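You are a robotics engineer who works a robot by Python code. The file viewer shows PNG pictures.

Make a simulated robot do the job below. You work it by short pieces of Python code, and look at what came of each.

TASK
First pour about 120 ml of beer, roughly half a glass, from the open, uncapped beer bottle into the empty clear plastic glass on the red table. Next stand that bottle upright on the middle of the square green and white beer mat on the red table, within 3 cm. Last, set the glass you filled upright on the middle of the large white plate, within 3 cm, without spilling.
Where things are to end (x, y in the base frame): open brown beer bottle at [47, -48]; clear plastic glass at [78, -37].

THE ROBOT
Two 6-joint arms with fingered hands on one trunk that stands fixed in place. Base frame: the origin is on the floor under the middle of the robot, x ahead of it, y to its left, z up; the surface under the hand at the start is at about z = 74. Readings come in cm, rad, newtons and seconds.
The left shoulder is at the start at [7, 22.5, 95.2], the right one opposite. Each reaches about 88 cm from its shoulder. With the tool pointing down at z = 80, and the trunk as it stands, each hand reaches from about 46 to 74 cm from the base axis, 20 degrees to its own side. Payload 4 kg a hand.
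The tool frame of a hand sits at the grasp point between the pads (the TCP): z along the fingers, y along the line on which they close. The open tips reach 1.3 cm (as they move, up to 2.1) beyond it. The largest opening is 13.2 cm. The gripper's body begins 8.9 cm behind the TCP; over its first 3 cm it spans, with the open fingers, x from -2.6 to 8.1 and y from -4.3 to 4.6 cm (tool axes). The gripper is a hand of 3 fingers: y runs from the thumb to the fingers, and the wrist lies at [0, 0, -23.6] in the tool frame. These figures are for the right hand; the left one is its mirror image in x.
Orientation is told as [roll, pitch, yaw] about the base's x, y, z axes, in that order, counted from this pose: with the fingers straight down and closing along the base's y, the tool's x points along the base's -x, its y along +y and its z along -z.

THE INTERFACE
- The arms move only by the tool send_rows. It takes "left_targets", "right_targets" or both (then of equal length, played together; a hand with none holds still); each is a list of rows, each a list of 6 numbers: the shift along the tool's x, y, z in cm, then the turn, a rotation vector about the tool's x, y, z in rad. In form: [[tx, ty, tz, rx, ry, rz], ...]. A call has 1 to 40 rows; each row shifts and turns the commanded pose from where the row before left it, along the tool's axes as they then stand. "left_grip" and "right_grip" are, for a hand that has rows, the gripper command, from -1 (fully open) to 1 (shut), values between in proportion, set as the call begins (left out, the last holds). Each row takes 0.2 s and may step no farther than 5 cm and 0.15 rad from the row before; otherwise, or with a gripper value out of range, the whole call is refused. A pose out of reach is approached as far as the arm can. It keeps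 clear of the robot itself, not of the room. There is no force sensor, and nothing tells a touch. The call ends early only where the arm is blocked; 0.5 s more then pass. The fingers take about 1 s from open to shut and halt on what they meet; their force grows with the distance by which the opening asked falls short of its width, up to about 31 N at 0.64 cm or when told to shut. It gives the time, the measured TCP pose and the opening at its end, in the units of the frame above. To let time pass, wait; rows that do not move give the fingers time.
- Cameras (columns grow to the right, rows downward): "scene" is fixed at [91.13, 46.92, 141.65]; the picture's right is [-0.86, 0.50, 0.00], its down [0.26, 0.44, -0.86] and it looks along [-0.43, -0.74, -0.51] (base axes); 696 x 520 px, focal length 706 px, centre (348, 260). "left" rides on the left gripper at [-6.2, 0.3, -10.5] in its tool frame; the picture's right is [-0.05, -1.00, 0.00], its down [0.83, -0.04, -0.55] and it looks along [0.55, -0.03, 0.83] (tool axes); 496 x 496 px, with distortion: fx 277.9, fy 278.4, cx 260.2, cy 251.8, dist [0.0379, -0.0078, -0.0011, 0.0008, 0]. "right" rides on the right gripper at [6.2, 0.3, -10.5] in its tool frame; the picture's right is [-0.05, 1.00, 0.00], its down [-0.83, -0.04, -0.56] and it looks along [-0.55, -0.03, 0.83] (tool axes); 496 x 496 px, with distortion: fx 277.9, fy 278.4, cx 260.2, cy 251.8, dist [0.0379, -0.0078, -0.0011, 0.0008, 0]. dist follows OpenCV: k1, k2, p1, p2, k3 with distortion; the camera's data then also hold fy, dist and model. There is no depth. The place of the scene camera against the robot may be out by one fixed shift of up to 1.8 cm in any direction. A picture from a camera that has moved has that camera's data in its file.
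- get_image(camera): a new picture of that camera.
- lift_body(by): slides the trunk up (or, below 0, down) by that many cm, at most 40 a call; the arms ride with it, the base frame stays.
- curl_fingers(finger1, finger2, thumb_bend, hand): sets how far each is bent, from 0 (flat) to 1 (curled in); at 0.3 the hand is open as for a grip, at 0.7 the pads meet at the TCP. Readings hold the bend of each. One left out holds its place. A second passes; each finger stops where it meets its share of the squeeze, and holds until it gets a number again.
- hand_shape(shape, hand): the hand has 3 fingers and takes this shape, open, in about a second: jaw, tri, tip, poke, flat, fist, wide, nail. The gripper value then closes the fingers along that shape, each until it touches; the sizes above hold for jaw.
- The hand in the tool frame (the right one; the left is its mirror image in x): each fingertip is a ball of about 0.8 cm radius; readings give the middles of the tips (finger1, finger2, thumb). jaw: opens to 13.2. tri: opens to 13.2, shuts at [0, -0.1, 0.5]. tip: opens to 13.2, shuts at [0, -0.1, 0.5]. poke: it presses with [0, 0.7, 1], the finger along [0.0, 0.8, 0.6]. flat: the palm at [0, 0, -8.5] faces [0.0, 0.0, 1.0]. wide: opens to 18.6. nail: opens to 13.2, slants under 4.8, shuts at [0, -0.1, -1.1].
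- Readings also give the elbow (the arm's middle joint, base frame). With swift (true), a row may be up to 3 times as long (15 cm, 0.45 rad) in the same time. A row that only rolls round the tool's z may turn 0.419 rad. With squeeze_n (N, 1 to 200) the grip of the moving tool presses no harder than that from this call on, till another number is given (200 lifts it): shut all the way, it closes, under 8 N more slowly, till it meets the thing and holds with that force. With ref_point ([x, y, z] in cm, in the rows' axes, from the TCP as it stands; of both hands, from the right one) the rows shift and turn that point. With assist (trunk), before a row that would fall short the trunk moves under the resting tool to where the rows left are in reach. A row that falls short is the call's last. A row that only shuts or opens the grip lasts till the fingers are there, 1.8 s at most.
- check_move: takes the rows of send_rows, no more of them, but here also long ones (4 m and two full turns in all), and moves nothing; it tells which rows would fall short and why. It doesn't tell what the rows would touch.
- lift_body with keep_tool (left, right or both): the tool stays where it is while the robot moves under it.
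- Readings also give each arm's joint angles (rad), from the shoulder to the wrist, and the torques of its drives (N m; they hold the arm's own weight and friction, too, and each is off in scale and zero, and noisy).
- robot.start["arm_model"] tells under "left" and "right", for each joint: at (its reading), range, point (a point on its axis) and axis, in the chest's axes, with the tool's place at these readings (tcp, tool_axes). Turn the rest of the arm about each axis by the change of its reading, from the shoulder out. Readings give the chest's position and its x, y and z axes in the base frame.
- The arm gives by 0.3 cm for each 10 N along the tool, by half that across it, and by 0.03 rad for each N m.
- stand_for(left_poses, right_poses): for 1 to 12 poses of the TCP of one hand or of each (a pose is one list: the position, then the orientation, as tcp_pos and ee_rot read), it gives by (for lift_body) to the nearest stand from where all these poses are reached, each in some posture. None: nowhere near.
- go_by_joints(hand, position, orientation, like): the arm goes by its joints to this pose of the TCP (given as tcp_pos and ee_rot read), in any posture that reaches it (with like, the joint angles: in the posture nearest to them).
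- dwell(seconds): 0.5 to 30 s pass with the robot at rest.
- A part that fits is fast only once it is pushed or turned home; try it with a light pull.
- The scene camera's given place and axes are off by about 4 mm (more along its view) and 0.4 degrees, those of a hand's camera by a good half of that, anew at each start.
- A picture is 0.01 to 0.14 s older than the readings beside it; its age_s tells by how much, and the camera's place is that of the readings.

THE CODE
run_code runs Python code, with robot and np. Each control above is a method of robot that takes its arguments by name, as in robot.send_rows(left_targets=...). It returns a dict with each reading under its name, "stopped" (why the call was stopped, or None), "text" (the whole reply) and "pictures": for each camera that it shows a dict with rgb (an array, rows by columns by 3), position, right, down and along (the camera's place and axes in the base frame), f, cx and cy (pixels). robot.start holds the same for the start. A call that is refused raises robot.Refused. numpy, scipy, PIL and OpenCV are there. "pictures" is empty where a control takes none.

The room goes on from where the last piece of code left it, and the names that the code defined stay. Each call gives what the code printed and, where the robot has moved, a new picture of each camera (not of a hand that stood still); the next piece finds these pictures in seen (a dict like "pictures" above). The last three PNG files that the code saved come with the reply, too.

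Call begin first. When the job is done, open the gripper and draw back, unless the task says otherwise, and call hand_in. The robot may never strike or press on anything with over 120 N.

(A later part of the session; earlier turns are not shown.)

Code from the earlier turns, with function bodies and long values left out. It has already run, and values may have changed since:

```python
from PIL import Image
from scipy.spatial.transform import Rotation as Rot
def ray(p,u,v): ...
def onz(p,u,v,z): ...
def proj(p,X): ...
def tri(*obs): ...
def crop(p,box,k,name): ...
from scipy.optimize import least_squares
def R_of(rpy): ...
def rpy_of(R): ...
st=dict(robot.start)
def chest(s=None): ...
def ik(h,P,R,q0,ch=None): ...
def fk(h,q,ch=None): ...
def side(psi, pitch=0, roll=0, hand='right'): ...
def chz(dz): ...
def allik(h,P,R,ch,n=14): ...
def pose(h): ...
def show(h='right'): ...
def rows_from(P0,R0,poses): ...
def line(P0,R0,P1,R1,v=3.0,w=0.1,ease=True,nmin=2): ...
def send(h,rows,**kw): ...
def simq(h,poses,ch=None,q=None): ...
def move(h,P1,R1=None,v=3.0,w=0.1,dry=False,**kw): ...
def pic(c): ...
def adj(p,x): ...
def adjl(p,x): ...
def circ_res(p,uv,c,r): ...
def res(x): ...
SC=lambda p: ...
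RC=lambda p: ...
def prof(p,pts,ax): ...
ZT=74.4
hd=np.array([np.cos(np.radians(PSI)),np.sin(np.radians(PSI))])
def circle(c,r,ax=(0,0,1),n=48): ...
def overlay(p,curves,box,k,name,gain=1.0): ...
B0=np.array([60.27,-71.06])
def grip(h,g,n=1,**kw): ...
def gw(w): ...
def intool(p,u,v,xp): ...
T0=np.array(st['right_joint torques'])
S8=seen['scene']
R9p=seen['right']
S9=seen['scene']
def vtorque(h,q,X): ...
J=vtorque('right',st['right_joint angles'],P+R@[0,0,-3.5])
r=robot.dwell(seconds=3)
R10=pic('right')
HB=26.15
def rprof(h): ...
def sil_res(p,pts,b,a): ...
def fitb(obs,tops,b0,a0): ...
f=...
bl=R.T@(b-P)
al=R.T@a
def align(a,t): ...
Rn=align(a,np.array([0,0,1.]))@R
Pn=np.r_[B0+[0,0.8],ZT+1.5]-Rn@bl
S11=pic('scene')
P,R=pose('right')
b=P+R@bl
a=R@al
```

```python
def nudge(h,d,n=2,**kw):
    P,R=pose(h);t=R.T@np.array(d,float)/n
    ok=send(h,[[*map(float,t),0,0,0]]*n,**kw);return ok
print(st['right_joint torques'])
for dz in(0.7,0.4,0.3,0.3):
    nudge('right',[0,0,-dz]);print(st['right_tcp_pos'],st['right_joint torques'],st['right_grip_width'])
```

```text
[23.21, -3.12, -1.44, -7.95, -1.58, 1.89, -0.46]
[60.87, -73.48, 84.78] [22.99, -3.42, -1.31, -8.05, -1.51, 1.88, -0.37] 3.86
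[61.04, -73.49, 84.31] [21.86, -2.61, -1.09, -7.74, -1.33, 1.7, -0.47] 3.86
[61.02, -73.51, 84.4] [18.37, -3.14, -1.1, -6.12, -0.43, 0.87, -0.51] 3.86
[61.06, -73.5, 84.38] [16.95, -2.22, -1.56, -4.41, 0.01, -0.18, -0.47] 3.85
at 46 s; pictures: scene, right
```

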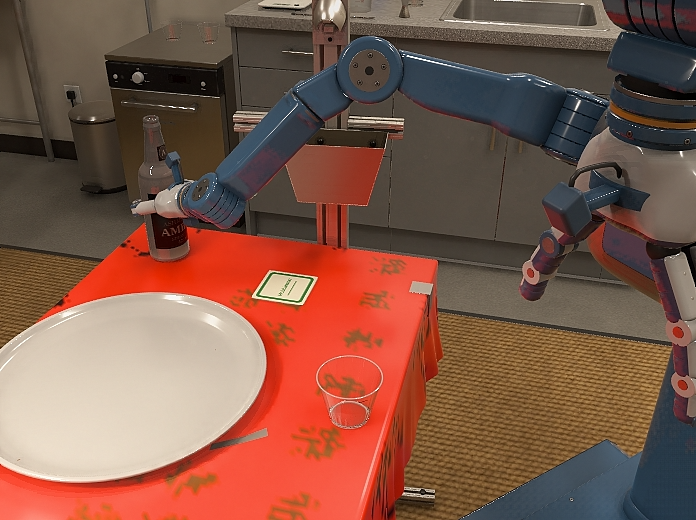

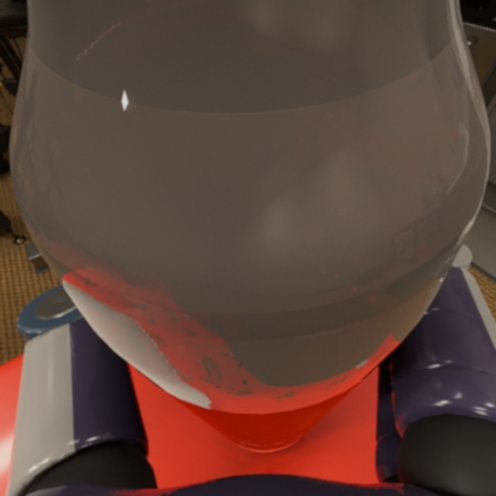

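```python
grip('right',1.0,n=2,squeeze_n=6)
grip('right',gw(7),n=3)
grip('right',-1,n=4)
P,R=pose('right');b=P+R@bl;print(b,st['right_joint torques'])
```

```text
t 46.7 right [60.97, -73.29, 84.21] [0.088, 1.236, 1.871] w 3.97 q [1.998, 0.648, 0.0, 1.145, 1.07, 0.939, 0.705] stopped None
[[1.18, 1.83, 0.43], [-1.15, 2.19, 0.4], [0.0, -3.37, 0.27]] [0.64, 0.62, 0.54]
t 48.9 right [61.06, -73.52, 83.74] [0.102, 1.238, 1.878] w 6.89 q [1.977, 0.641, 0.0, 1.126, 1.08, 0.937, 0.705] stopped None
[[1.18, 4.17, 0.55], [-1.22, 4.16, 0.47], [0.02, -4.38, 0.38]] [0.49, 0.49, 0.49]
t 50.5 right [61.07, -73.5, 83.79] [0.102, 1.24, 1.878] w 13.16 q [1.977, 0.641, 0.0, 1.126, 1.08, 0.937, 0.705] stopped None
[[1.16, 7.38, 0.45], [-1.18, 7.36, 0.49], [-0.02, -7.48, 0.48]] [0.3, 0.3, 0.3]
[ 60.25 -70.19  74.34] [17.74, -1.6, -1.63, -4.55, -0.25, 0.51, -0.48]
at 51 s; pictures: scene, right
```

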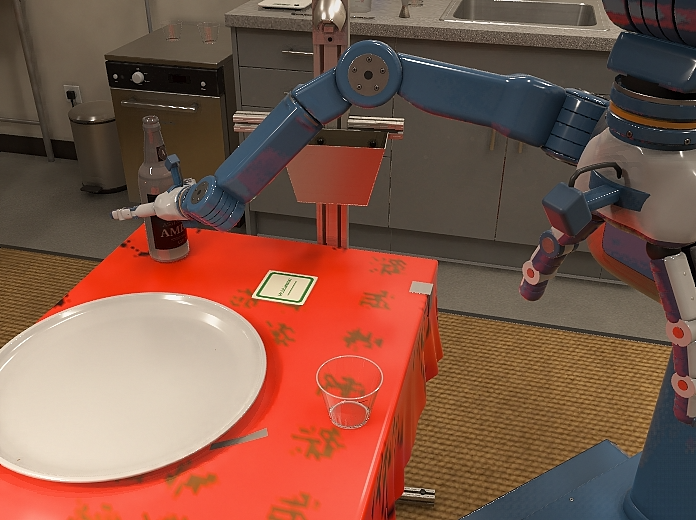

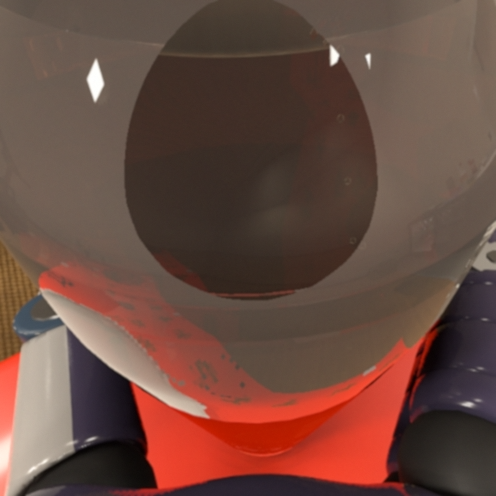

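```python
nudge('right',np.r_[-4*hd,0.3],n=5)
PSI=-80;hd=np.array([np.cos(np.radians(PSI)),np.sin(np.radians(PSI))])
B1=np.array([60.2,-70.2])
move('right',np.r_[B1-2*hd,84.6],side(PSI,0),v=1.5,w=0.06)
for dz in (5,10,15):
  for psi in(-55,-65,-75):
    h_=np.array([np.cos(np.radians(psi)),np.sin(np.radians(psi))])
    q,e=ik('right',np.r_[np.array([47,-48])+4.7*h_,85],side(psi,0),[2.2,.4,0,2,.5,1.6,1.2],chz(dz));pts=fk('right',q,chz(dz))[2];print(dz,psi,q,round(e,2),pts[3],pts[5])
```

```text
t 54.3 right [59.78, -68.17, 84.53] [-2.301, 1.564, -0.551] w 13.16 q [1.862, 0.52, 0.0, 1.243, 0.915, 1.319, 1.049] stopped None
5 -55 [2.32 0.78 0.   2.26 0.3  1.84 1.15] 0.0 [ 26.09 -45.06 113.74] [ 36.14 -32.49  85.  ]
5 -65 [2.26 0.54 0.   2.19 0.67 1.79 1.33] 0.0 [ 30.3  -39.08 115.71] [ 39.   -30.84  85.  ]
5 -75 [2.23 0.39 0.   2.1  0.96 1.72 1.38] 0.0 [ 32.49 -34.83 116.23] [ 42.1  -29.72  85.  ]
10 -55 [2.11 0.64 0.   2.17 0.38 1.84 1.36] 0.0 [ 30.96 -41.77 115.97] [ 36.14 -32.49  85.  ]
10 -65 [2.08 0.46 0.   2.1  0.72 1.78 1.47] 0.0 [ 33.83 -36.91 116.83] [ 39.   -30.84  85.  ]
10 -75 [2.06 0.35 0.   2.01 0.99 1.7  1.48] 0.0 [ 35.36 -33.42 117.04] [ 42.1  -29.72  85.  ]
15 -55 [1.92 0.53 0.   2.06 0.47 1.83 1.52] 0.0 [ 34.57 -38.67 116.96] [ 36.14 -32.49  85.  ]
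15 -65 [1.91 0.39 0.   2.   0.77 1.75 1.57] 0.0 [ 36.43 -34.79 117.35] [ 39.   -30.84  85.  ]
15 -75 [1.9  0.3  0.   1.91 1.02 1.67 1.56] 0.0 [ 37.44 -31.98 117.45] [ 42.1  -29.72  85.  ]
at 54 s; pictures: scene, right
```

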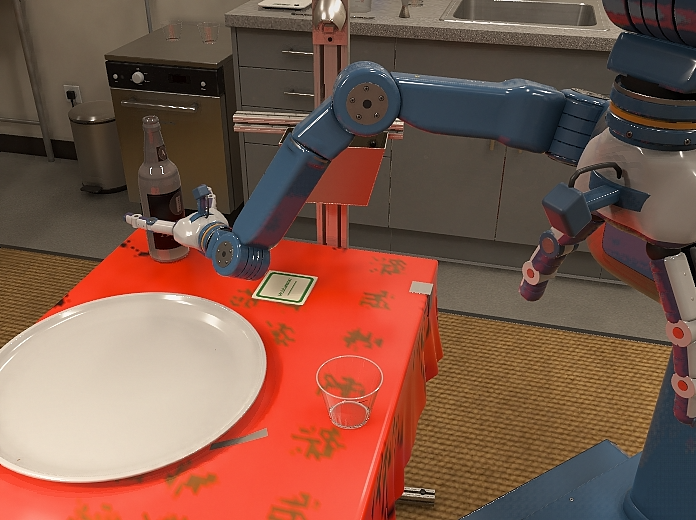

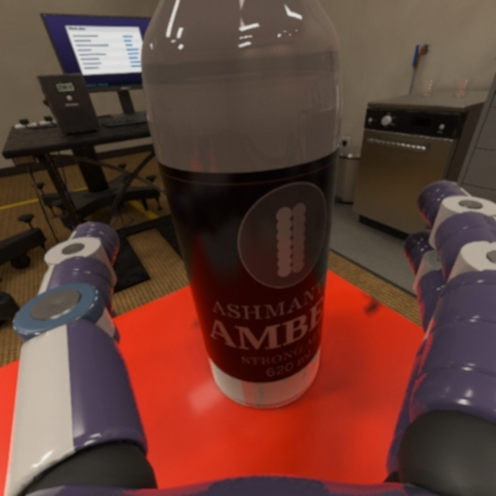

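```python
R12=seen['right'];S12=seen['scene']
ptsR=[(144,100),(340,100),(160,168),(337,155),(191,290),(327,280),(211,365),(320,358)]
o=least_squares(lambda x:np.r_[sil_res(RC(R12),ptsR,np.r_[x[:2],ZT],np.array([0,0,1.]))/0.1,(proj(SC(S12),np.r_[x[:2],ZT+HB])[0]-[151,118.5])/1.5],B1);print(o.x,o.fun)
B1=o.x
move('right',np.r_[B1+3.9*hd,85.1],side(PSI,0),v=0.8)
P,R=pose('right');print(R.T@(np.r_[B1,P[2]]-P))
```

```text
[ 60.31 -70.25] [ 0.2  -1.   -0.2  -0.58  0.11  0.3  -0.46  0.68 -0.61  1.34]
t 56.7 right [60.96, -74.12, 85.07] [1.951, 1.564, -2.587] w 13.16 q [1.772, 0.578, 0.0, 1.0, 0.922, 1.168, 0.941] stopped None
[ 0.01 -0.04 -3.93]
at 57 s; pictures: scene, right
```

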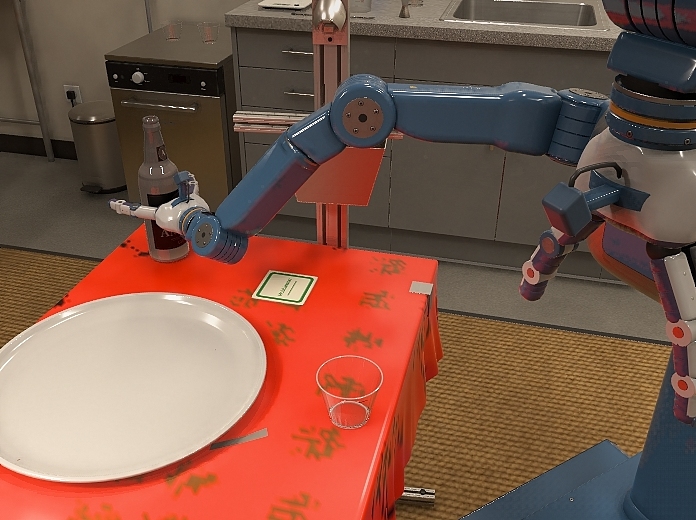

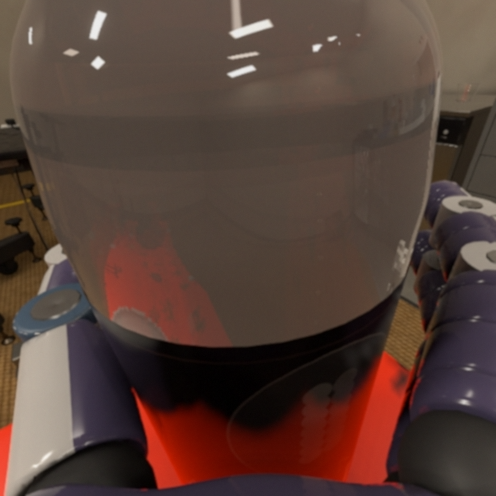

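```python
R13=seen['right']
nudge('right',np.r_[0.5*hd,0],n=2)
grip('right',gw(6),n=2)
grip('right',1.0,squeeze_n=7)
grip('right',1.0,n=4,squeeze_n=200)
T0=np.array(st['right_joint torques']);print(T0)
```

```text
t 60.5 right [61.12, -74.56, 85.13] [1.984, 1.564, -2.554] w 5.73 q [1.761, 0.579, 0.0, 0.974, 0.927, 1.154, 0.93] stopped None
[[1.18, 3.67, 0.53], [-1.22, 3.69, 0.5], [-0.01, -3.79, 0.42]] [0.52, 0.52, 0.53]
t 62.0 right [61.08, -74.57, 85.13] [2.005, 1.564, -2.534] w 4.17 q [1.763, 0.579, 0.0, 0.976, 0.927, 1.154, 0.93] stopped None
[[1.15, 2.3, 0.52], [-1.22, 2.21, 0.5], [0.02, -3.54, 0.32]] [0.61, 0.61, 0.53]
t 63.0 right [61.09, -74.55, 85.13] [2.019, 1.565, -2.522] w 3.68 q [1.763, 0.579, 0.0, 0.976, 0.927, 1.155, 0.93] stopped None
[[1.25, 1.83, 0.44], [-1.19, 1.78, 0.34], [0.01, -3.13, 0.3]] [0.64, 0.64, 0.55]
[18.05  1.73 -1.22 -5.01 -0.04  0.8  -0.45]
at 63 s; pictures: scene, right
```

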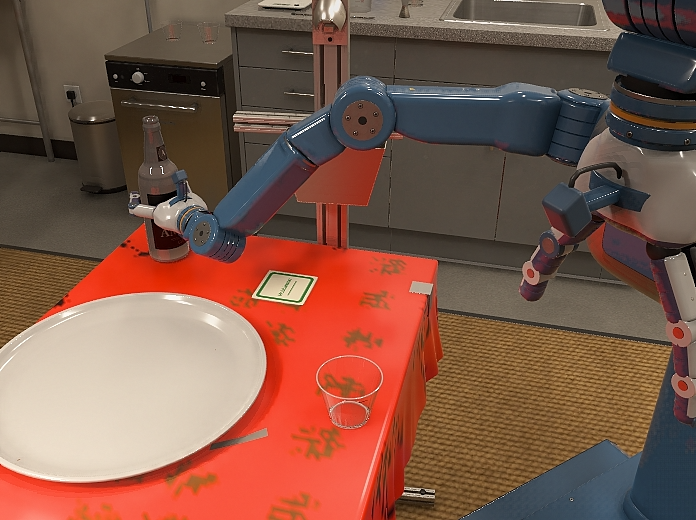

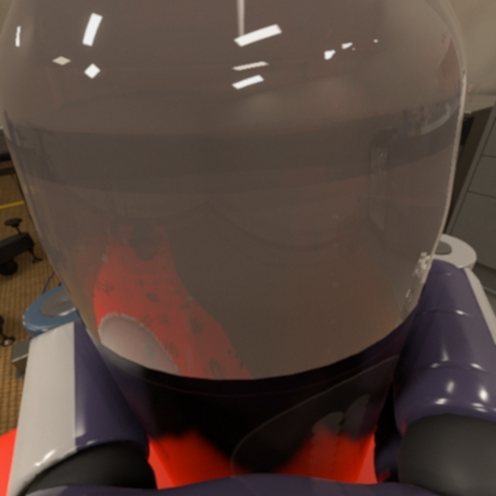

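```python
R14=seen['right'];S14=seen['scene'];st14=dict(st)
P,R=pose('right');Pgrasp=P.copy()
move('right',P+[0,0,3],side(PSI,0),v=0.7)
R15=pic('right')
r=robot.dwell(seconds=3);st.update(r);show();print(st['right_joint torques'],st['right_fingertips'])
R16=pic('right');S16=pic('scene')
Image.fromarray(np.hstack([R14['rgb'],R15['rgb'],R16['rgb']])).save('a.png')
P,R=pose('right');P4,R4=np.array(st14['right_tcp_pos']),R_of(st14['right_ee_rot'])
bl=R4.T@(np.r_[B1,ZT]-P4);al=R4.T@np.array([0,0,1.]);b=P+R@bl;a=R@al;print(bl,al,b,a)
overlay(SC(S16),[circle(b+h*a,rprof(h),a,24) for h in(0.3,15,26.15)],(110,80,260,270),6,'b.png',1.3)
```

```text
t 65.6 right [61.07, -74.83, 88.35] [-1.521, 1.568, 0.232] w 3.02 q [1.88, 0.613, 0.0, 1.066, 0.869, 1.175, 0.911] stopped None
t 68.6 right [61.18, -74.72, 88.27] [-1.524, 1.566, 0.227] w 3.06 q [1.88, 0.613, 0.0, 1.066, 0.869, 1.175, 0.911] stopped None
[23.02, -1.97, -1.45, -8.48, -1.39, 2.19, -0.53] [[1.2, 1.14, 0.26], [-1.24, 1.17, 0.19], [0.02, -2.43, 0.09]]
[-10.72  -0.02  -4.4 ] [1.   0.01 0.  ] [ 60.47 -70.37  77.55] [-0.01 -0.    1.  ]
at 69 s; pictures: scene, right, a.png, b.png
```

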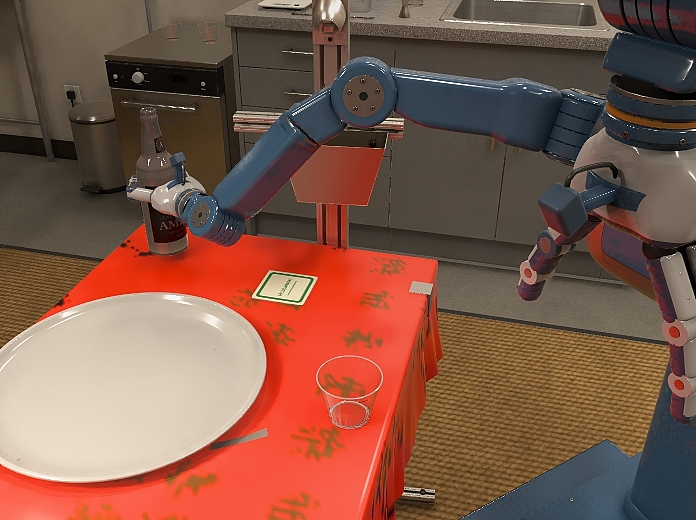

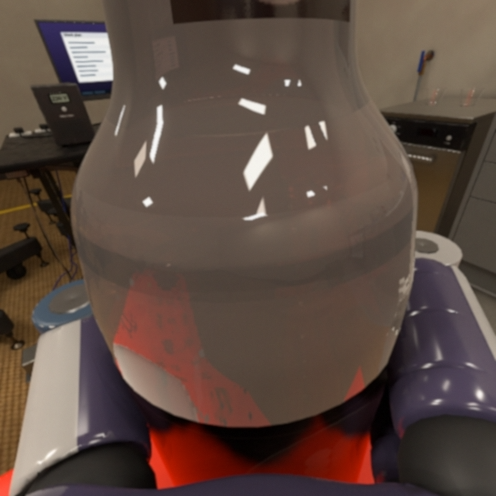

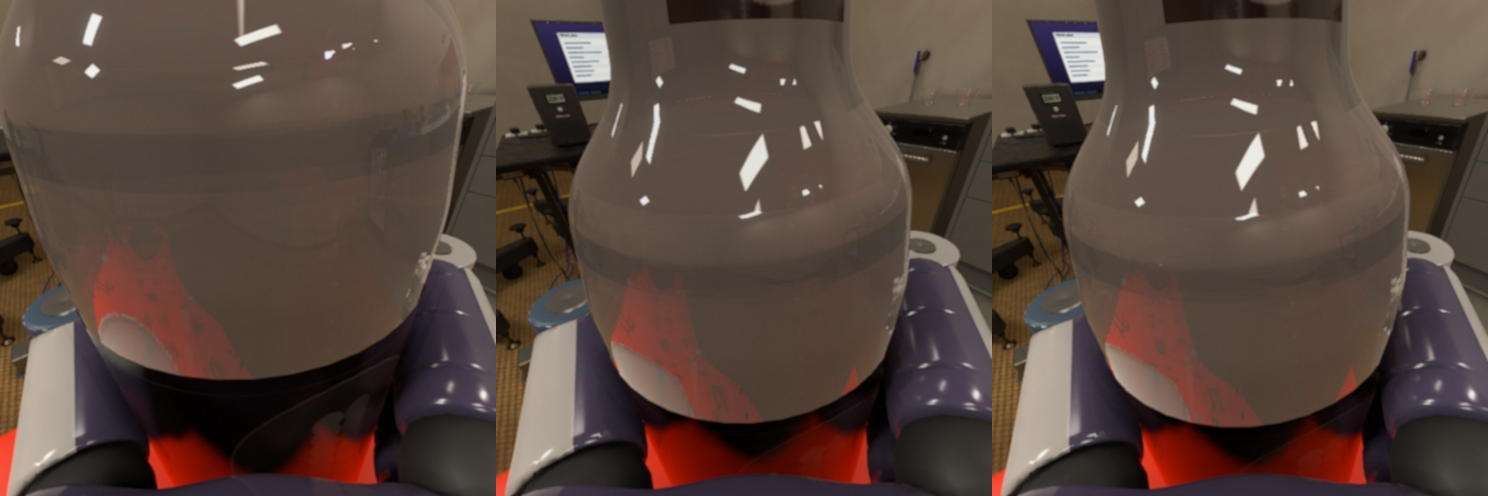

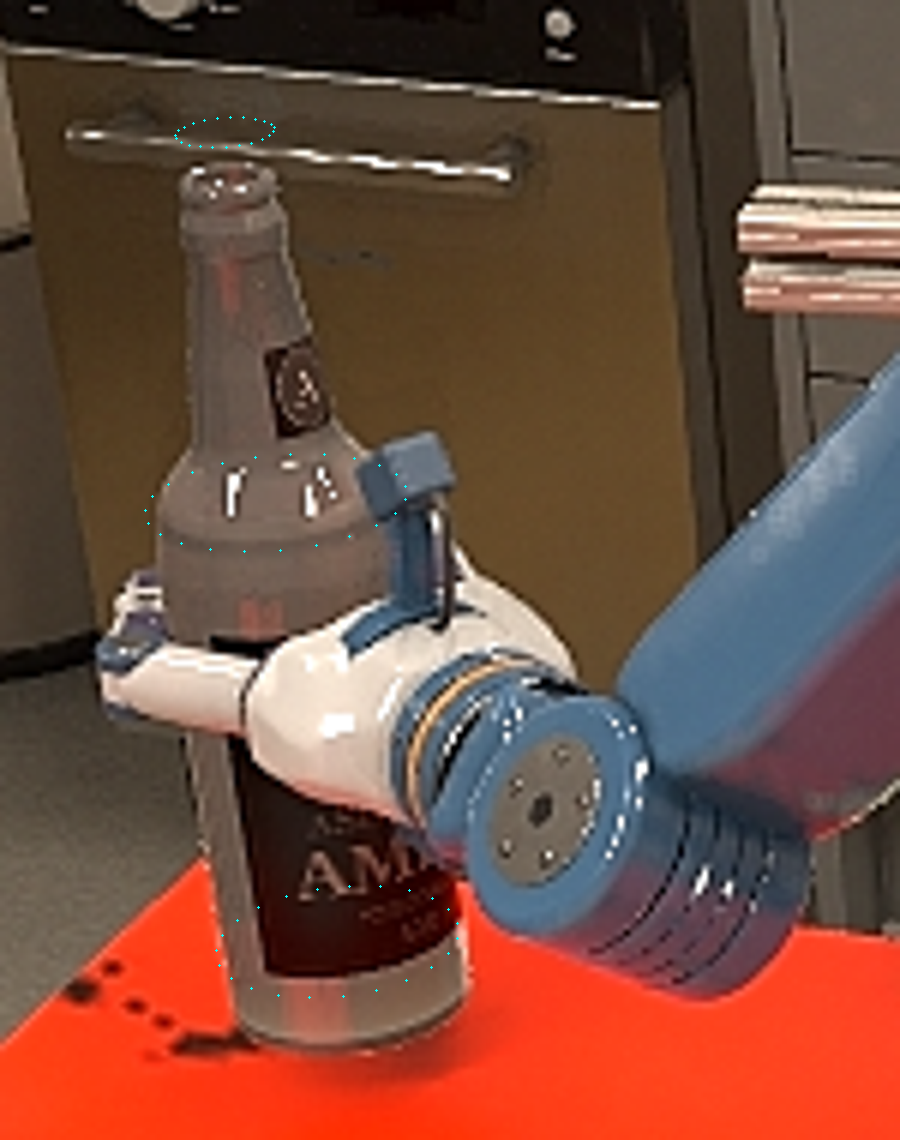

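```python
def edge_y(p,u=250,lo=380,hi=470):
    g=p['rgb'][lo:hi,u-8:u+8].astype(float).sum(2).mean(1);d=np.diff(g);i=np.argmin(d[1:-1])+1
    w=np.clip(-d[i-1:i+2],0,None);return lo+i+1+(w@[-1,0,1])/w.sum()
print('label edge',edge_y(R15),edge_y(R16),st['right_bend'])
r=robot.curl_fingers(finger1=0.9,finger2=0.9,thumb_bend=0.9,hand='right');st.update(r);show();print(st['right_bend'],st['right_fingertips'])
R17=pic('right');print(edge_y(R17))
P,R=pose('right')
for k in range(2):
    nudge('right',[0,0,2],n=1);nudge('right',[0,0,-2],n=1);R18=pic('right');print(edge_y(R18),st['right_bend'],st['right_grip_width'],st['right_joint torques'])
```

```text
label edge 423.6804629954402 427.13012361743654 [0.7, 0.7, 0.58]
t 69.5 right [61.18, -74.72, 88.27] [-1.464, 1.569, 0.289] w 2.58 q [1.88, 0.613, 0.0, 1.066, 0.869, 1.175, 0.911] stopped None
[0.71, 0.71, 0.61] [[1.24, 1.02, -0.08], [-1.24, 0.95, -0.12], [-0.03, -2.93, 0.75]]
423.6881451360651
422.9840754939546 [0.71, 0.71, 0.62] 2.6 [23.42, -1.82, -0.85, -7.75, -1.33, 2.23, -0.43]
423.0191326530612 [0.71, 0.71, 0.62] 2.6 [23.82, -1.12, -1.11, -8.01, -1.48, 2.25, -0.4]
at 73 s; pictures: scene, right
```

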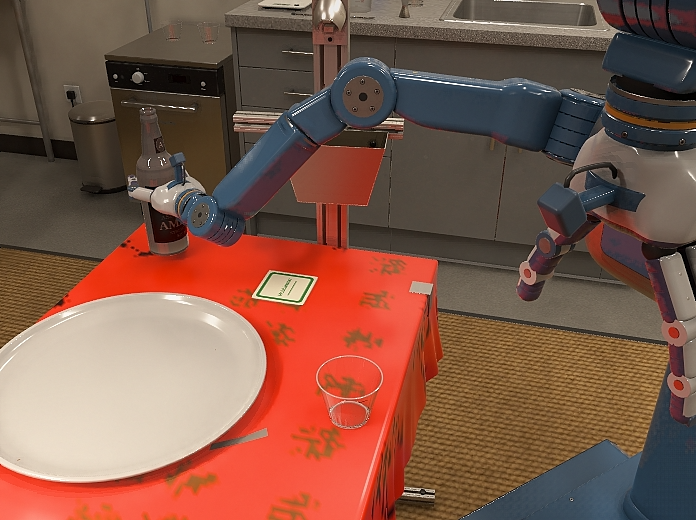

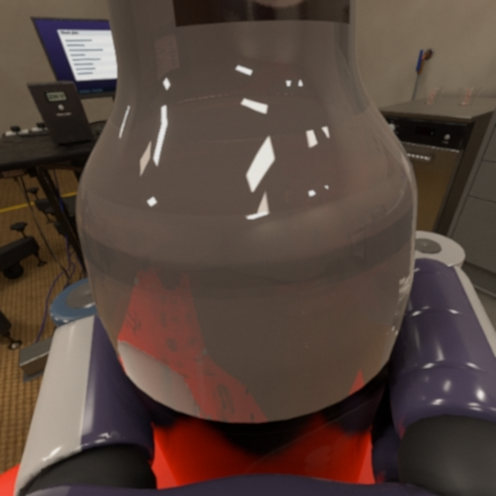

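```python
R19=seen['right'];S19=seen['scene']
crop(S19,(110,80,260,270),6,'a.png')
Image.fromarray(np.clip(R19['rgb']*1.6,0,255).astype(np.uint8)).resize((992,992),Image.BICUBIC).save('b.png')
Image.fromarray(np.clip(R12['rgb']*1.6,0,255).astype(np.uint8)).resize((992,992),Image.BICUBIC).save('c.png')
```

```text
at 73 s; pictures: a.png, b.png, c.png
```

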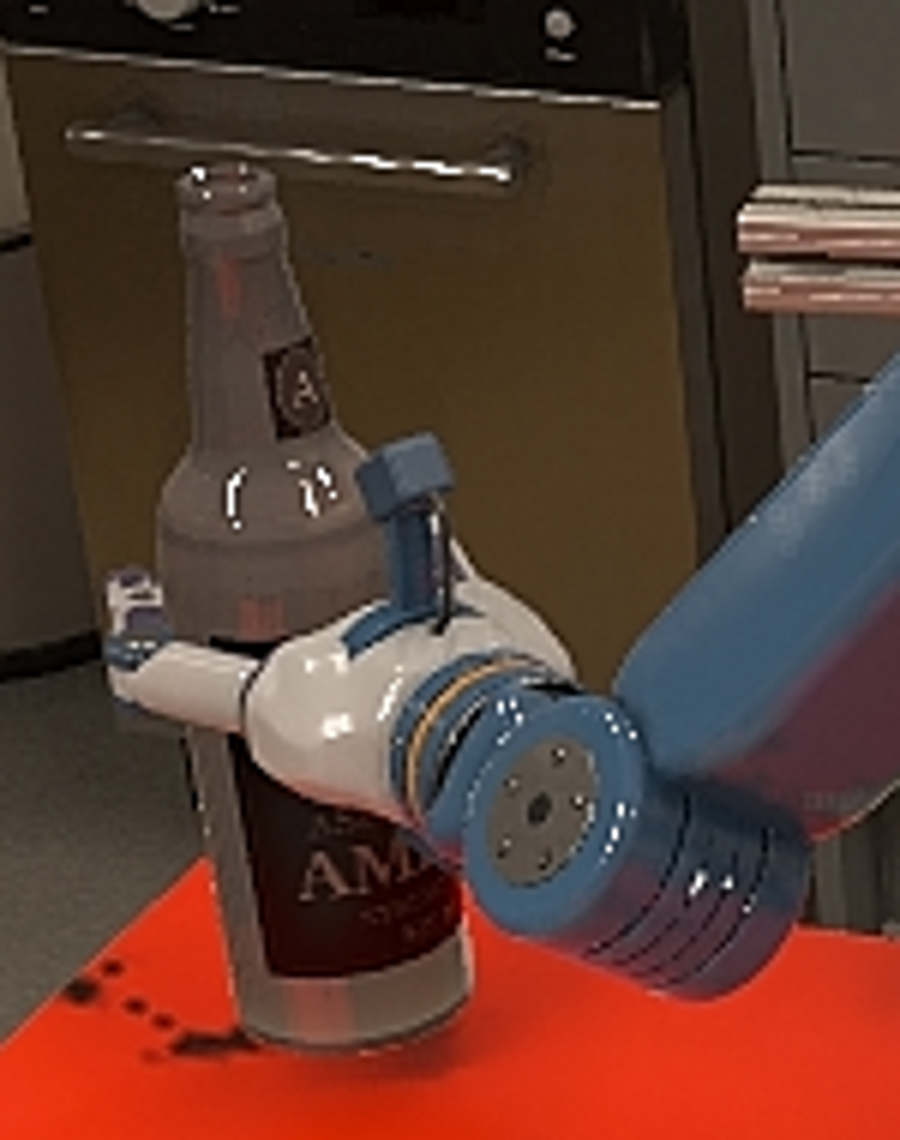

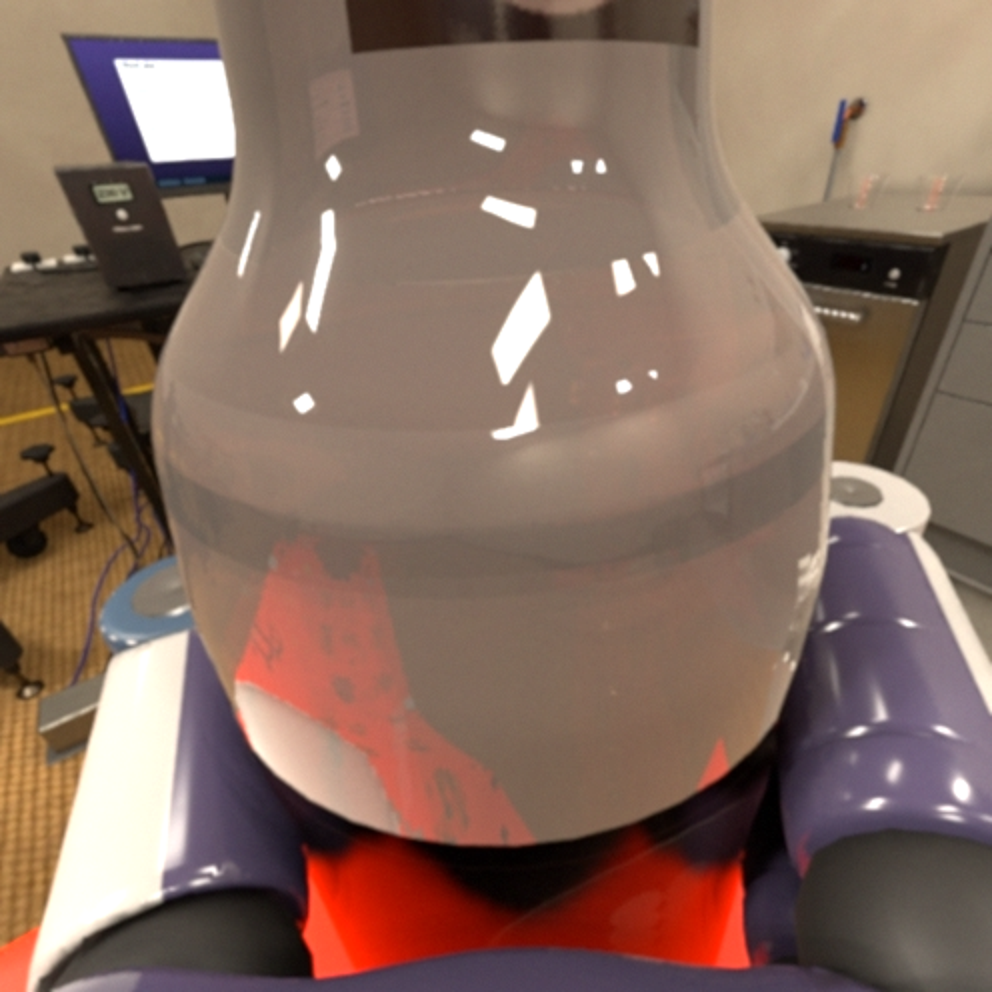

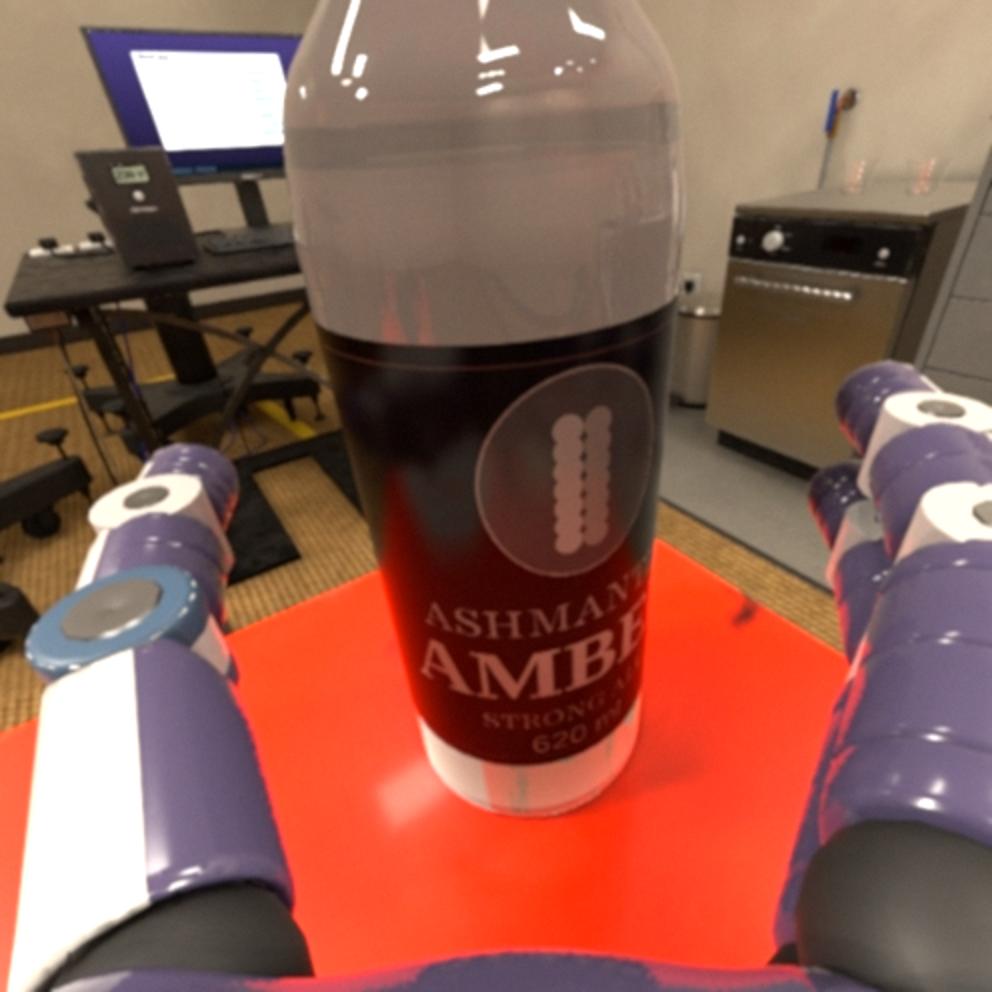

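```python
b,a,f=fitb([(SC(S19),np.array([(160,540),(232,1000),(470,975),(200,800)])/6+[110,80],0.15),(RC(R19),np.array([(180,570),(235,705),(825,570),(785,700),(222,40),(712,40),(232,120),(714,110)])/2,0.1)],
  [(SC(S19),np.array([227,181])/6+[110,80],1)],np.r_[B1,76],np.array([0,0,1.]))
P,R=pose('right');bl=R.T@(b-P);al=R.T@a;print(b,a,f,'tool',bl,al)
b0_,a0_,f=fitb([(SC(S12),np.array([(110+160/6,80+540/6+9)]),1e3),(RC(R12),ptsR,0.1)],[(SC(S12),[151,118.5],1)],np.r_[B1,ZT],np.array([0,0,1.]))
crop(S12,(110,80,260,270),6,'a.png')
```

```text
[ 60.24 -70.1   75.68] [-0.   -0.05  1.  ] [-0.88 -0.25 -1.13 -0.82  0.09  0.01  0.49  0.36  0.09 -0.37 -0.13 -1.07  0.03  1.35  0.  ] tool [-12.45  -0.07  -4.72] [1.   0.01 0.04]
at 73 s; pictures: a.png
```

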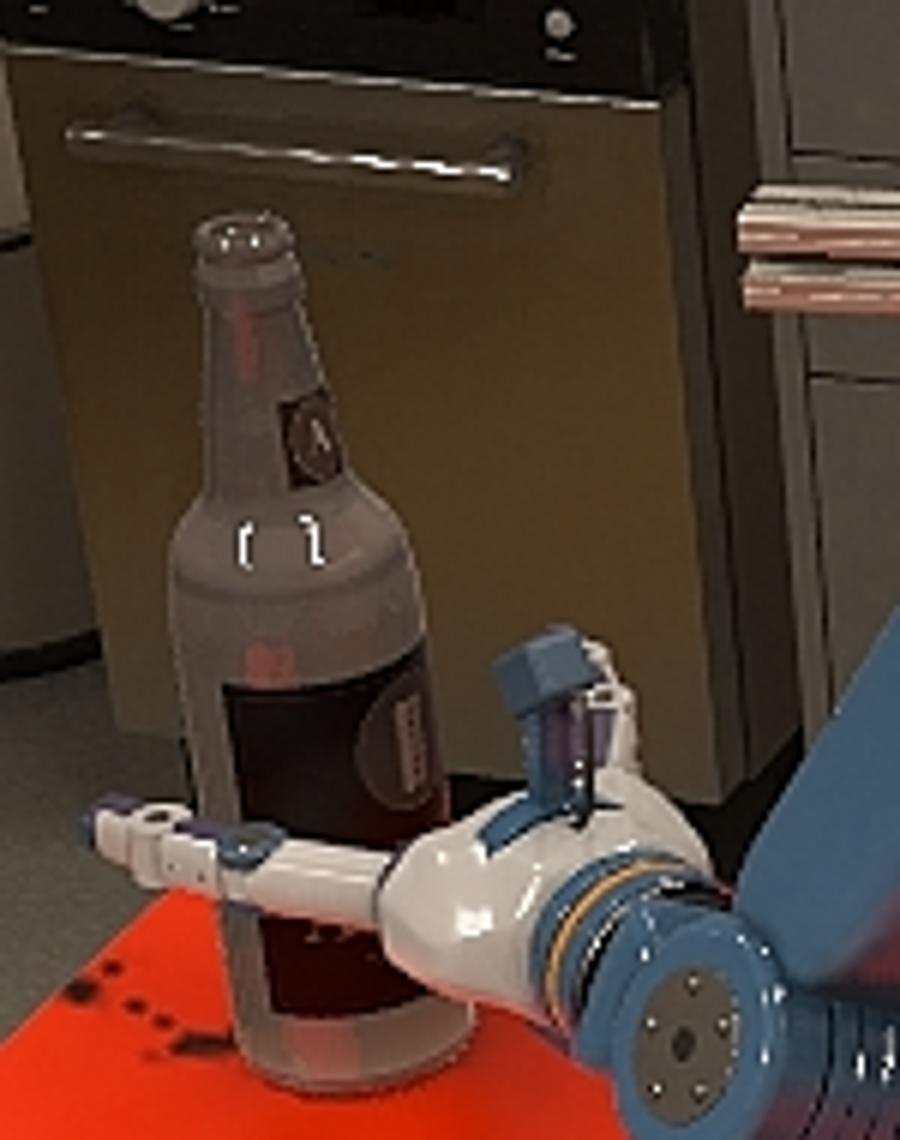

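```python
Rn=side(PSI,-2.0)
Pn=np.r_[b[:2],ZT+0.7]-Rn@bl
move('right',Pn,Rn,v=0.6,w=0.02);print(st['right_joint torques'])
for k in range(5):
    nudge('right',[0,0,-0.3]);print(st['right_tcp_pos'],st['right_joint torques'],st['right_grip_width'])
    if st['right_joint torques'][3]>-6.3: break
```

```text
t 74.4 right [60.82, -74.36, 87.78] [-3.064, 1.536, -1.315] w 2.6 q [1.847, 0.6, 0.0, 1.061, 0.862, 1.211, 0.942] stopped None
[22.81, -0.88, -1.18, -8.12, -1.41, 2.41, -0.51]
[60.85, -74.34, 87.45] [23.12, -1.38, -1.25, -8.29, -1.47, 2.19, -0.39] 2.6
[60.81, -74.31, 87.1] [22.82, 0.05, -1.11, -7.68, -1.37, 2.35, -0.48] 2.6
[60.84, -74.26, 87.07] [20.75, -0.13, -1.42, -5.77, -0.58, 1.29, -0.36] 2.6
at 77 s; pictures: scene, right
```

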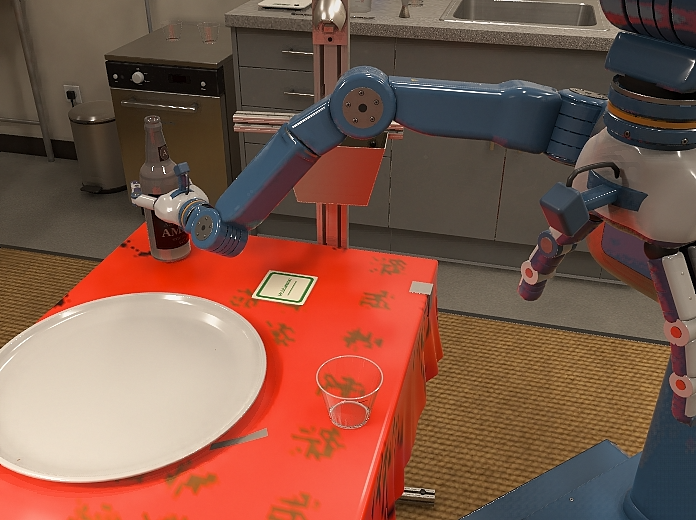

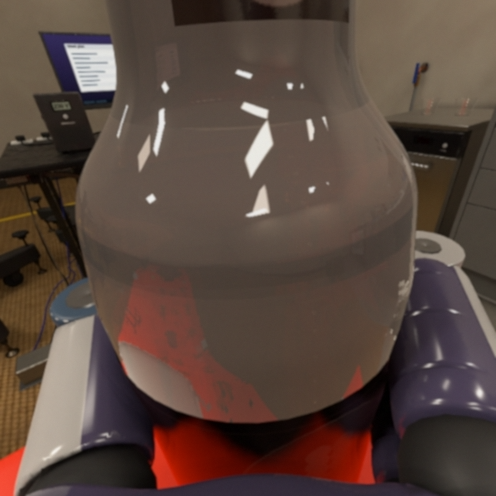

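```python
nudge('right',[0,0,-0.15]);print(st['right_tcp_pos'],st['right_joint torques'])
r=robot.curl_fingers(finger1=0.48,finger2=0.48,thumb_bend=0.45,hand='right');st.update(r);show();print(st['right_bend'],st['right_fingertips'])
nudge('right',np.r_[-0.35*hd,0])
nudge('right',[0,0,-2.3],n=4)
nudge('right',np.r_[0.35*hd,0]);show()
```

```text
[60.91, -74.23, 87.23] [18.35, 0.39, -0.92, -4.2, -0.29, 0.29, -0.35]
t 79.0 right [61.1, -74.24, 86.77] [-3.002, 1.534, -1.261] w 8.08 q [1.801, 0.586, 0.0, 1.018, 0.89, 1.197, 0.948] stopped None
[0.48, 0.48, 0.46] [[1.18, 4.51, 0.51], [-1.27, 4.5, 0.51], [0.04, -4.99, 0.43]]
t 81.8 right [60.83, -74.26, 84.39] [-3.024, 1.537, -1.283] w 8.08 q [1.723, 0.569, 0.0, 0.963, 0.918, 1.183, 0.974] stopped None
at 82 s; pictures: scene, right
```

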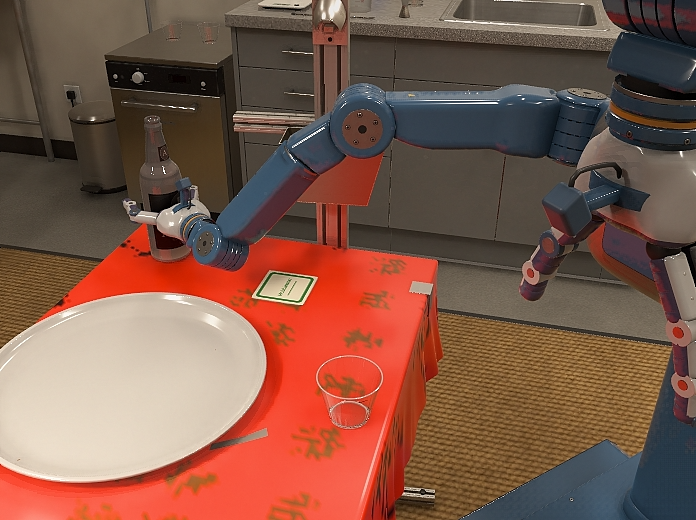

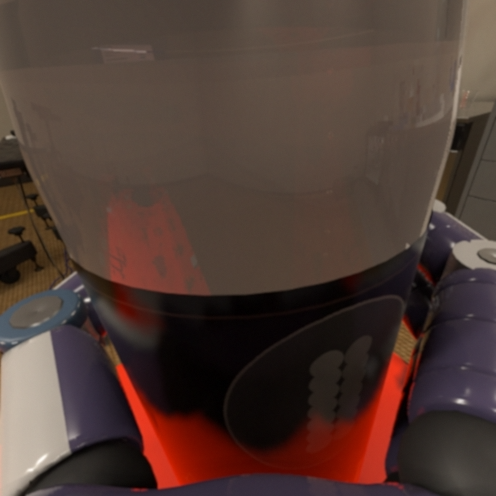

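```python
r=robot.curl_fingers(finger1=0.9,finger2=0.9,thumb_bend=0.9,hand='right');st.update(r);show();print(st['right_bend'],st['right_fingertips'])
r=robot.dwell(seconds=1.5);st.update(r);print(st['right_bend'],st['right_fingertips'])
Ra=pic('right');st20=dict(st);print(edge_y(Ra,lo=260,hi=440))
nudge('right',[0,0,1],n=4);Rb=pic('right');print(edge_y(Rb,lo=260,hi=440),st['right_bend'],st['right_joint torques'])
nudge('right',[0,0,2],n=3);Rc=pic('right');print(edge_y(Rc,lo=260,hi=440),st['right_bend'],st['right_joint torques'])
r=robot.dwell(seconds=2);st.update(r);Rd=pic('right');print(edge_y(Rd,lo=260,hi=440),st['right_bend'],st['right_joint torques']);show()
Image.fromarray(np.hstack([Ra['rgb'],Rb['rgb'],Rd['rgb']])).save('a.png')
```

```text
t 83.0 right [60.9, -74.26, 84.48] [-3.054, 1.539, -1.317] w 1.46 q [1.723, 0.569, 0.0, 0.958, 0.923, 1.182, 0.967] stopped None
[0.73, 0.73, 0.57] [[1.24, 0.9, -0.62], [-1.22, 0.84, -0.6], [-0.03, -1.77, -0.34]]
[0.73, 0.74, 0.61] [[1.28, 0.8, -0.71], [-1.25, 0.7, -0.76], [-0.04, -1.12, -0.92]]
320.86114221724523
323.76452991452993 [0.73, 0.74, 0.61] [23.9, 0.84, -0.66, -7.6, -1.17, 2.38, -0.45]
323.83540022547913 [0.73, 0.74, 0.61] [22.55, -0.71, -1.38, -8.97, -1.15, 2.13, -0.62]
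323.83691481197235 [0.73, 0.74, 0.61] [23.21, -1.24, -1.01, -7.7, -1.34, 2.19, -0.5]
t 89.6 right [60.89, -74.14, 87.5] [-3.083, 1.533, -1.338] w 0.77 q [1.838, 0.595, 0.0, 1.058, 0.864, 1.215, 0.948] stopped None
at 90 s; pictures: scene, right, a.png
```

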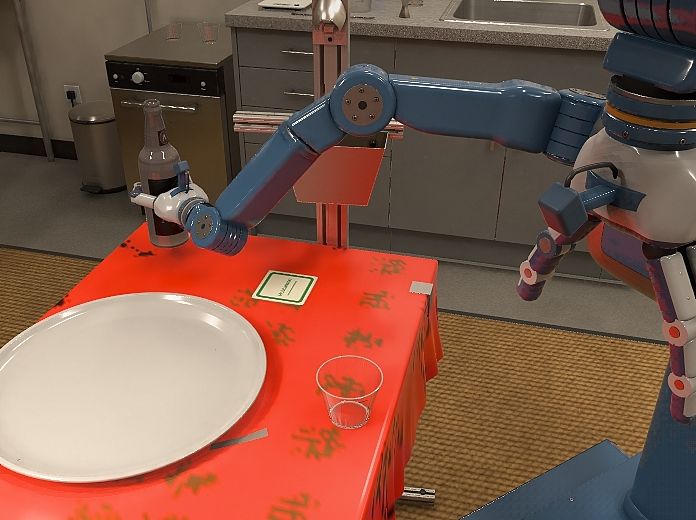

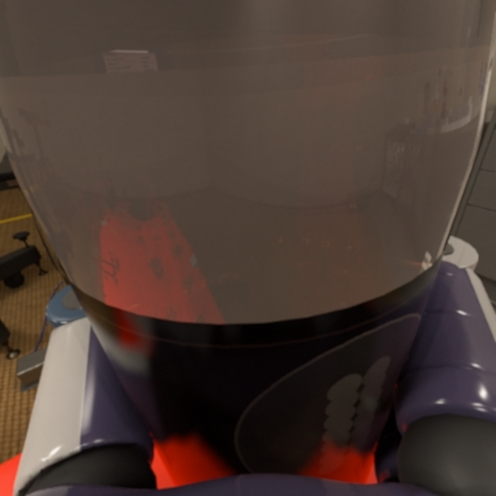

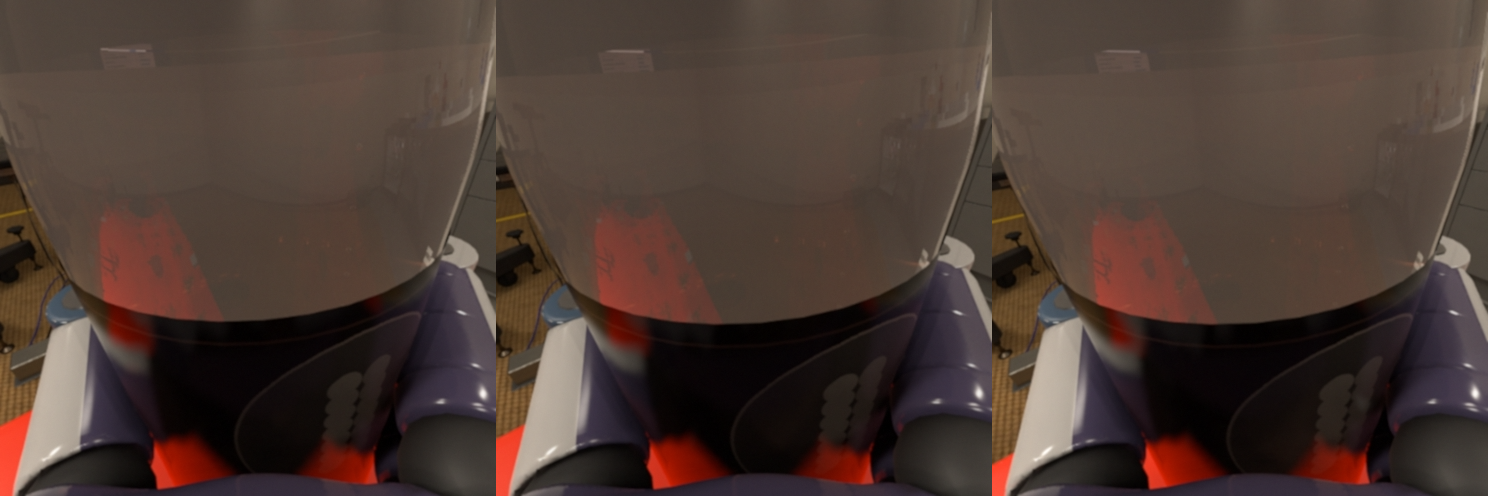

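```python
R20=seen['right'];S20=seen['scene'];st21=dict(st)
G=np.array([53.42,-14.95])
def sideL(psi,pitch=0): return side(psi,pitch,0,'left')
PL,RL=np.array([46.5,-0.5,84.]),sideL(-64,-3)
for q in allik('left',PL,RL,chest()):
    pts=fk('left',q)[2];print(q,pts[3],pts[5])
Pt,Rt=np.array([62,14,102.]),sideL(-25,5)
q0=np.array(st['left_joint angles'])
qt,e=ik('left',Pt,Rt,[2.4,0.0,0,1.9,-0.5,1.2,-1.5]);print(qt,e)
for s in np.linspace(0,1,9):
    P,R,pts=fk('left',q0+(qt-q0)*s);print(P,pts[3],pts[5])
qs,e=simq('left',line(Pt,Rt,PL,RL),q=qt);print(e,qs.min(0),qs.max(0))
```

```text
[ 1.99 -0.1   0.    2.18 -1.05  1.77  1.4 ] [ 37.83  19.12 115.12] [36.16 20.71 82.77]
[ 1.99 -0.1   0.    2.18  2.09 -1.77 -1.74] [ 37.83  19.12 115.12] [36.16 20.71 82.77]
[ 2.96  0.09  0.    1.97 -1.92  0.37 -3.  ] 12.305156944470543
[ 54.94  22.27 112.31] [ 20.67  22.24 134.45] [ 55.05  22.23 135.94]
[ 58.44  27.94 111.25] [ 20.09  22.59 134.7 ] [ 54.53  22.7  133.95]
[ 61.91  32.33 111.75] [ 19.51  22.95 134.94] [ 53.85  23.12 131.95]
[ 65.3   34.53 113.08] [ 18.92  23.31 135.16] [ 53.    23.47 129.95]
[ 68.28  34.08 114.31] [ 18.33  23.67 135.37] [ 51.99  23.75 127.96]
[ 70.23  31.11 114.55] [ 17.73  24.02 135.57] [ 50.83  23.97 125.99]
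[ 70.4   26.25 113.24] [ 17.13  24.38 135.74] [ 49.5   24.13 124.06]
[ 68.13  20.55 110.3 ] [ 16.52  24.74 135.91] [ 48.03  24.22 122.17]
[ 63.05  15.25 106.2 ] [ 15.91  25.1  136.05] [ 46.41  24.26 120.33]
24.045247001927788 [ 2.69 -0.4   0.    1.95 -1.98  0.38 -3.  ] [ 2.96  0.11  0.    2.11 -1.56  1.   -3.  ]
at 90 s; pictures: none, as the robot has not moved
```

```python
Pt,Rt=np.array([60,12,97.]),sideL(-35,3)
qt,e=ik('left',Pt,Rt,[2.3,0.0,0,2.1,-0.8,1.4,1.4]);print(qt,e)
for s in np.linspace(0,1,9):
    P,R,pts=fk('left',q0+(qt-q0)*s);print(P,pts[3],pts[5])
qs,e2=simq('left',line(Pt,Rt,PL,RL),q=qt);print(e2,qs.min(0),qs.max(0))
if e<0.1 and e2<0.1:
    r=robot.go_by_joints(hand='left',position=Pt.tolist(),orientation=rpy_of(Rt).tolist(),like=qt.tolist());st.update(r);show('left')
    move('left',PL+[0,3,4],RL)
```

```text
[ 2.52  0.23  0.    2.28 -0.77  1.24  1.58] 2.9048625753199366e-10
[ 54.94  22.27 112.31] [ 20.67  22.24 134.45] [ 55.05  22.23 135.94]
[ 60.17  25.02 106.98] [ 21.72  23.18 133.93] [ 55.97  23.45 130.17]
[ 64.42  26.91 102.5 ] [ 22.74  24.13 133.35] [ 56.01  24.43 124.43]
[67.58 27.36 98.87] [ 23.72  25.07 132.71] [ 55.18  25.17 118.87]
[69.41 26.13 96.11] [ 24.66  26.01 132.02] [ 53.55  25.67 113.62]
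[69.65 23.33 94.32] [ 25.57  26.95 131.26] [ 51.19  25.94 108.83]
[68.1  19.47 93.72] [ 26.42  27.88 130.46] [ 48.18  25.98 104.6 ]
[64.79 15.36 94.56] [ 27.23  28.81 129.6 ] [ 44.63  25.84 101.05]
[60. 12. 97.] [ 27.98  29.74 128.7 ] [40.67 25.53 98.24]
2.816910917251826e-10 [ 1.99 -0.1   0.    2.18 -1.05  1.25  1.4 ] [ 2.51  0.23  0.    2.29 -0.78  1.77  1.58]
t 93.9 left [59.97, 12.02, 97.13] [0.017, -1.516, -0.628] w 13.2 q [2.519, 0.227, 0.0, 2.272, -0.771, 1.239, 1.588] stopped None
t 96.2 left [46.56, 2.45, 87.9] [-3.118, -1.52, 2.0] w 13.2 q [2.119, 0.089, 0.0, 2.265, -1.199, 1.644, 1.4] stopped None
at 96 s; pictures: scene, left
```

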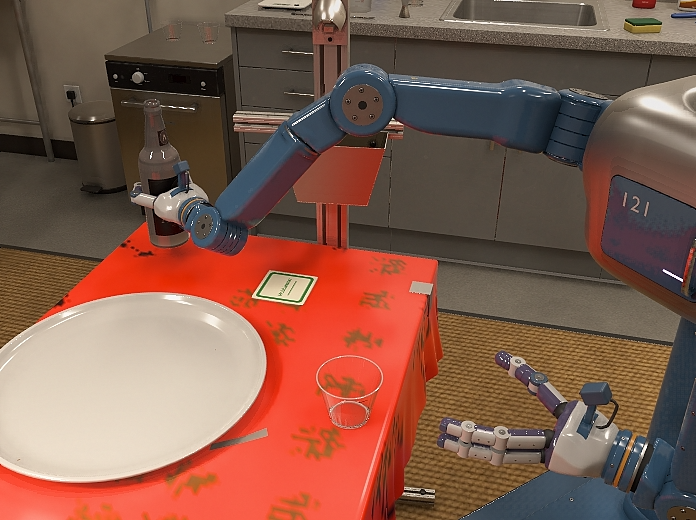

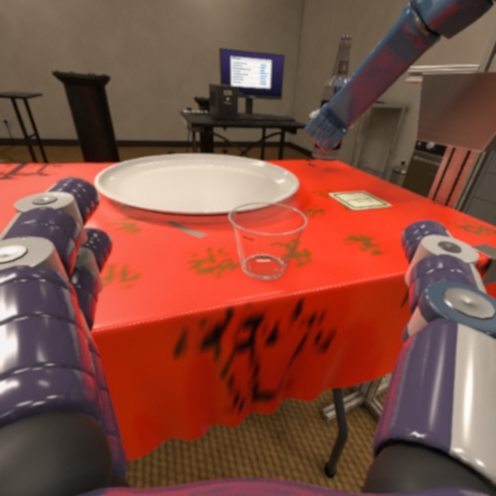

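```python
L21=seen['left']
move('left',(48.8,-5.0,83.0),sideL(-64,-8),v=2,dry=True)
move('left',(48.8,-5.0,83.0),sideL(-64,-8),v=2)
L22=pic('left');S22=pic('scene')
crop(L22,(190,170,350,320),6,'a.png')
```

```text
n 8 err 0.0 min [ 1.9  -0.3   0.    2.02 -1.19  1.65  1.4 ] max [ 2.11  0.08  0.    2.26 -0.85  1.88  1.52] end [ 1.9  -0.3   0.    2.02 -0.85  1.88  1.52]
every row is in reach
left fingertips at the last pose, as now bent (base frame): [[55.6, -2.0, 84.3], [55.7, -2.3, 81.9], [42.2, -8.7, 83.0]]
t 98.9 left [48.68, -4.85, 83.06] [-3.14, -1.431, 2.024] w 13.2 q [1.906, -0.305, 0.0, 2.021, -0.845, 1.881, 1.522] stopped None
at 99 s; pictures: scene, left, a.png
```

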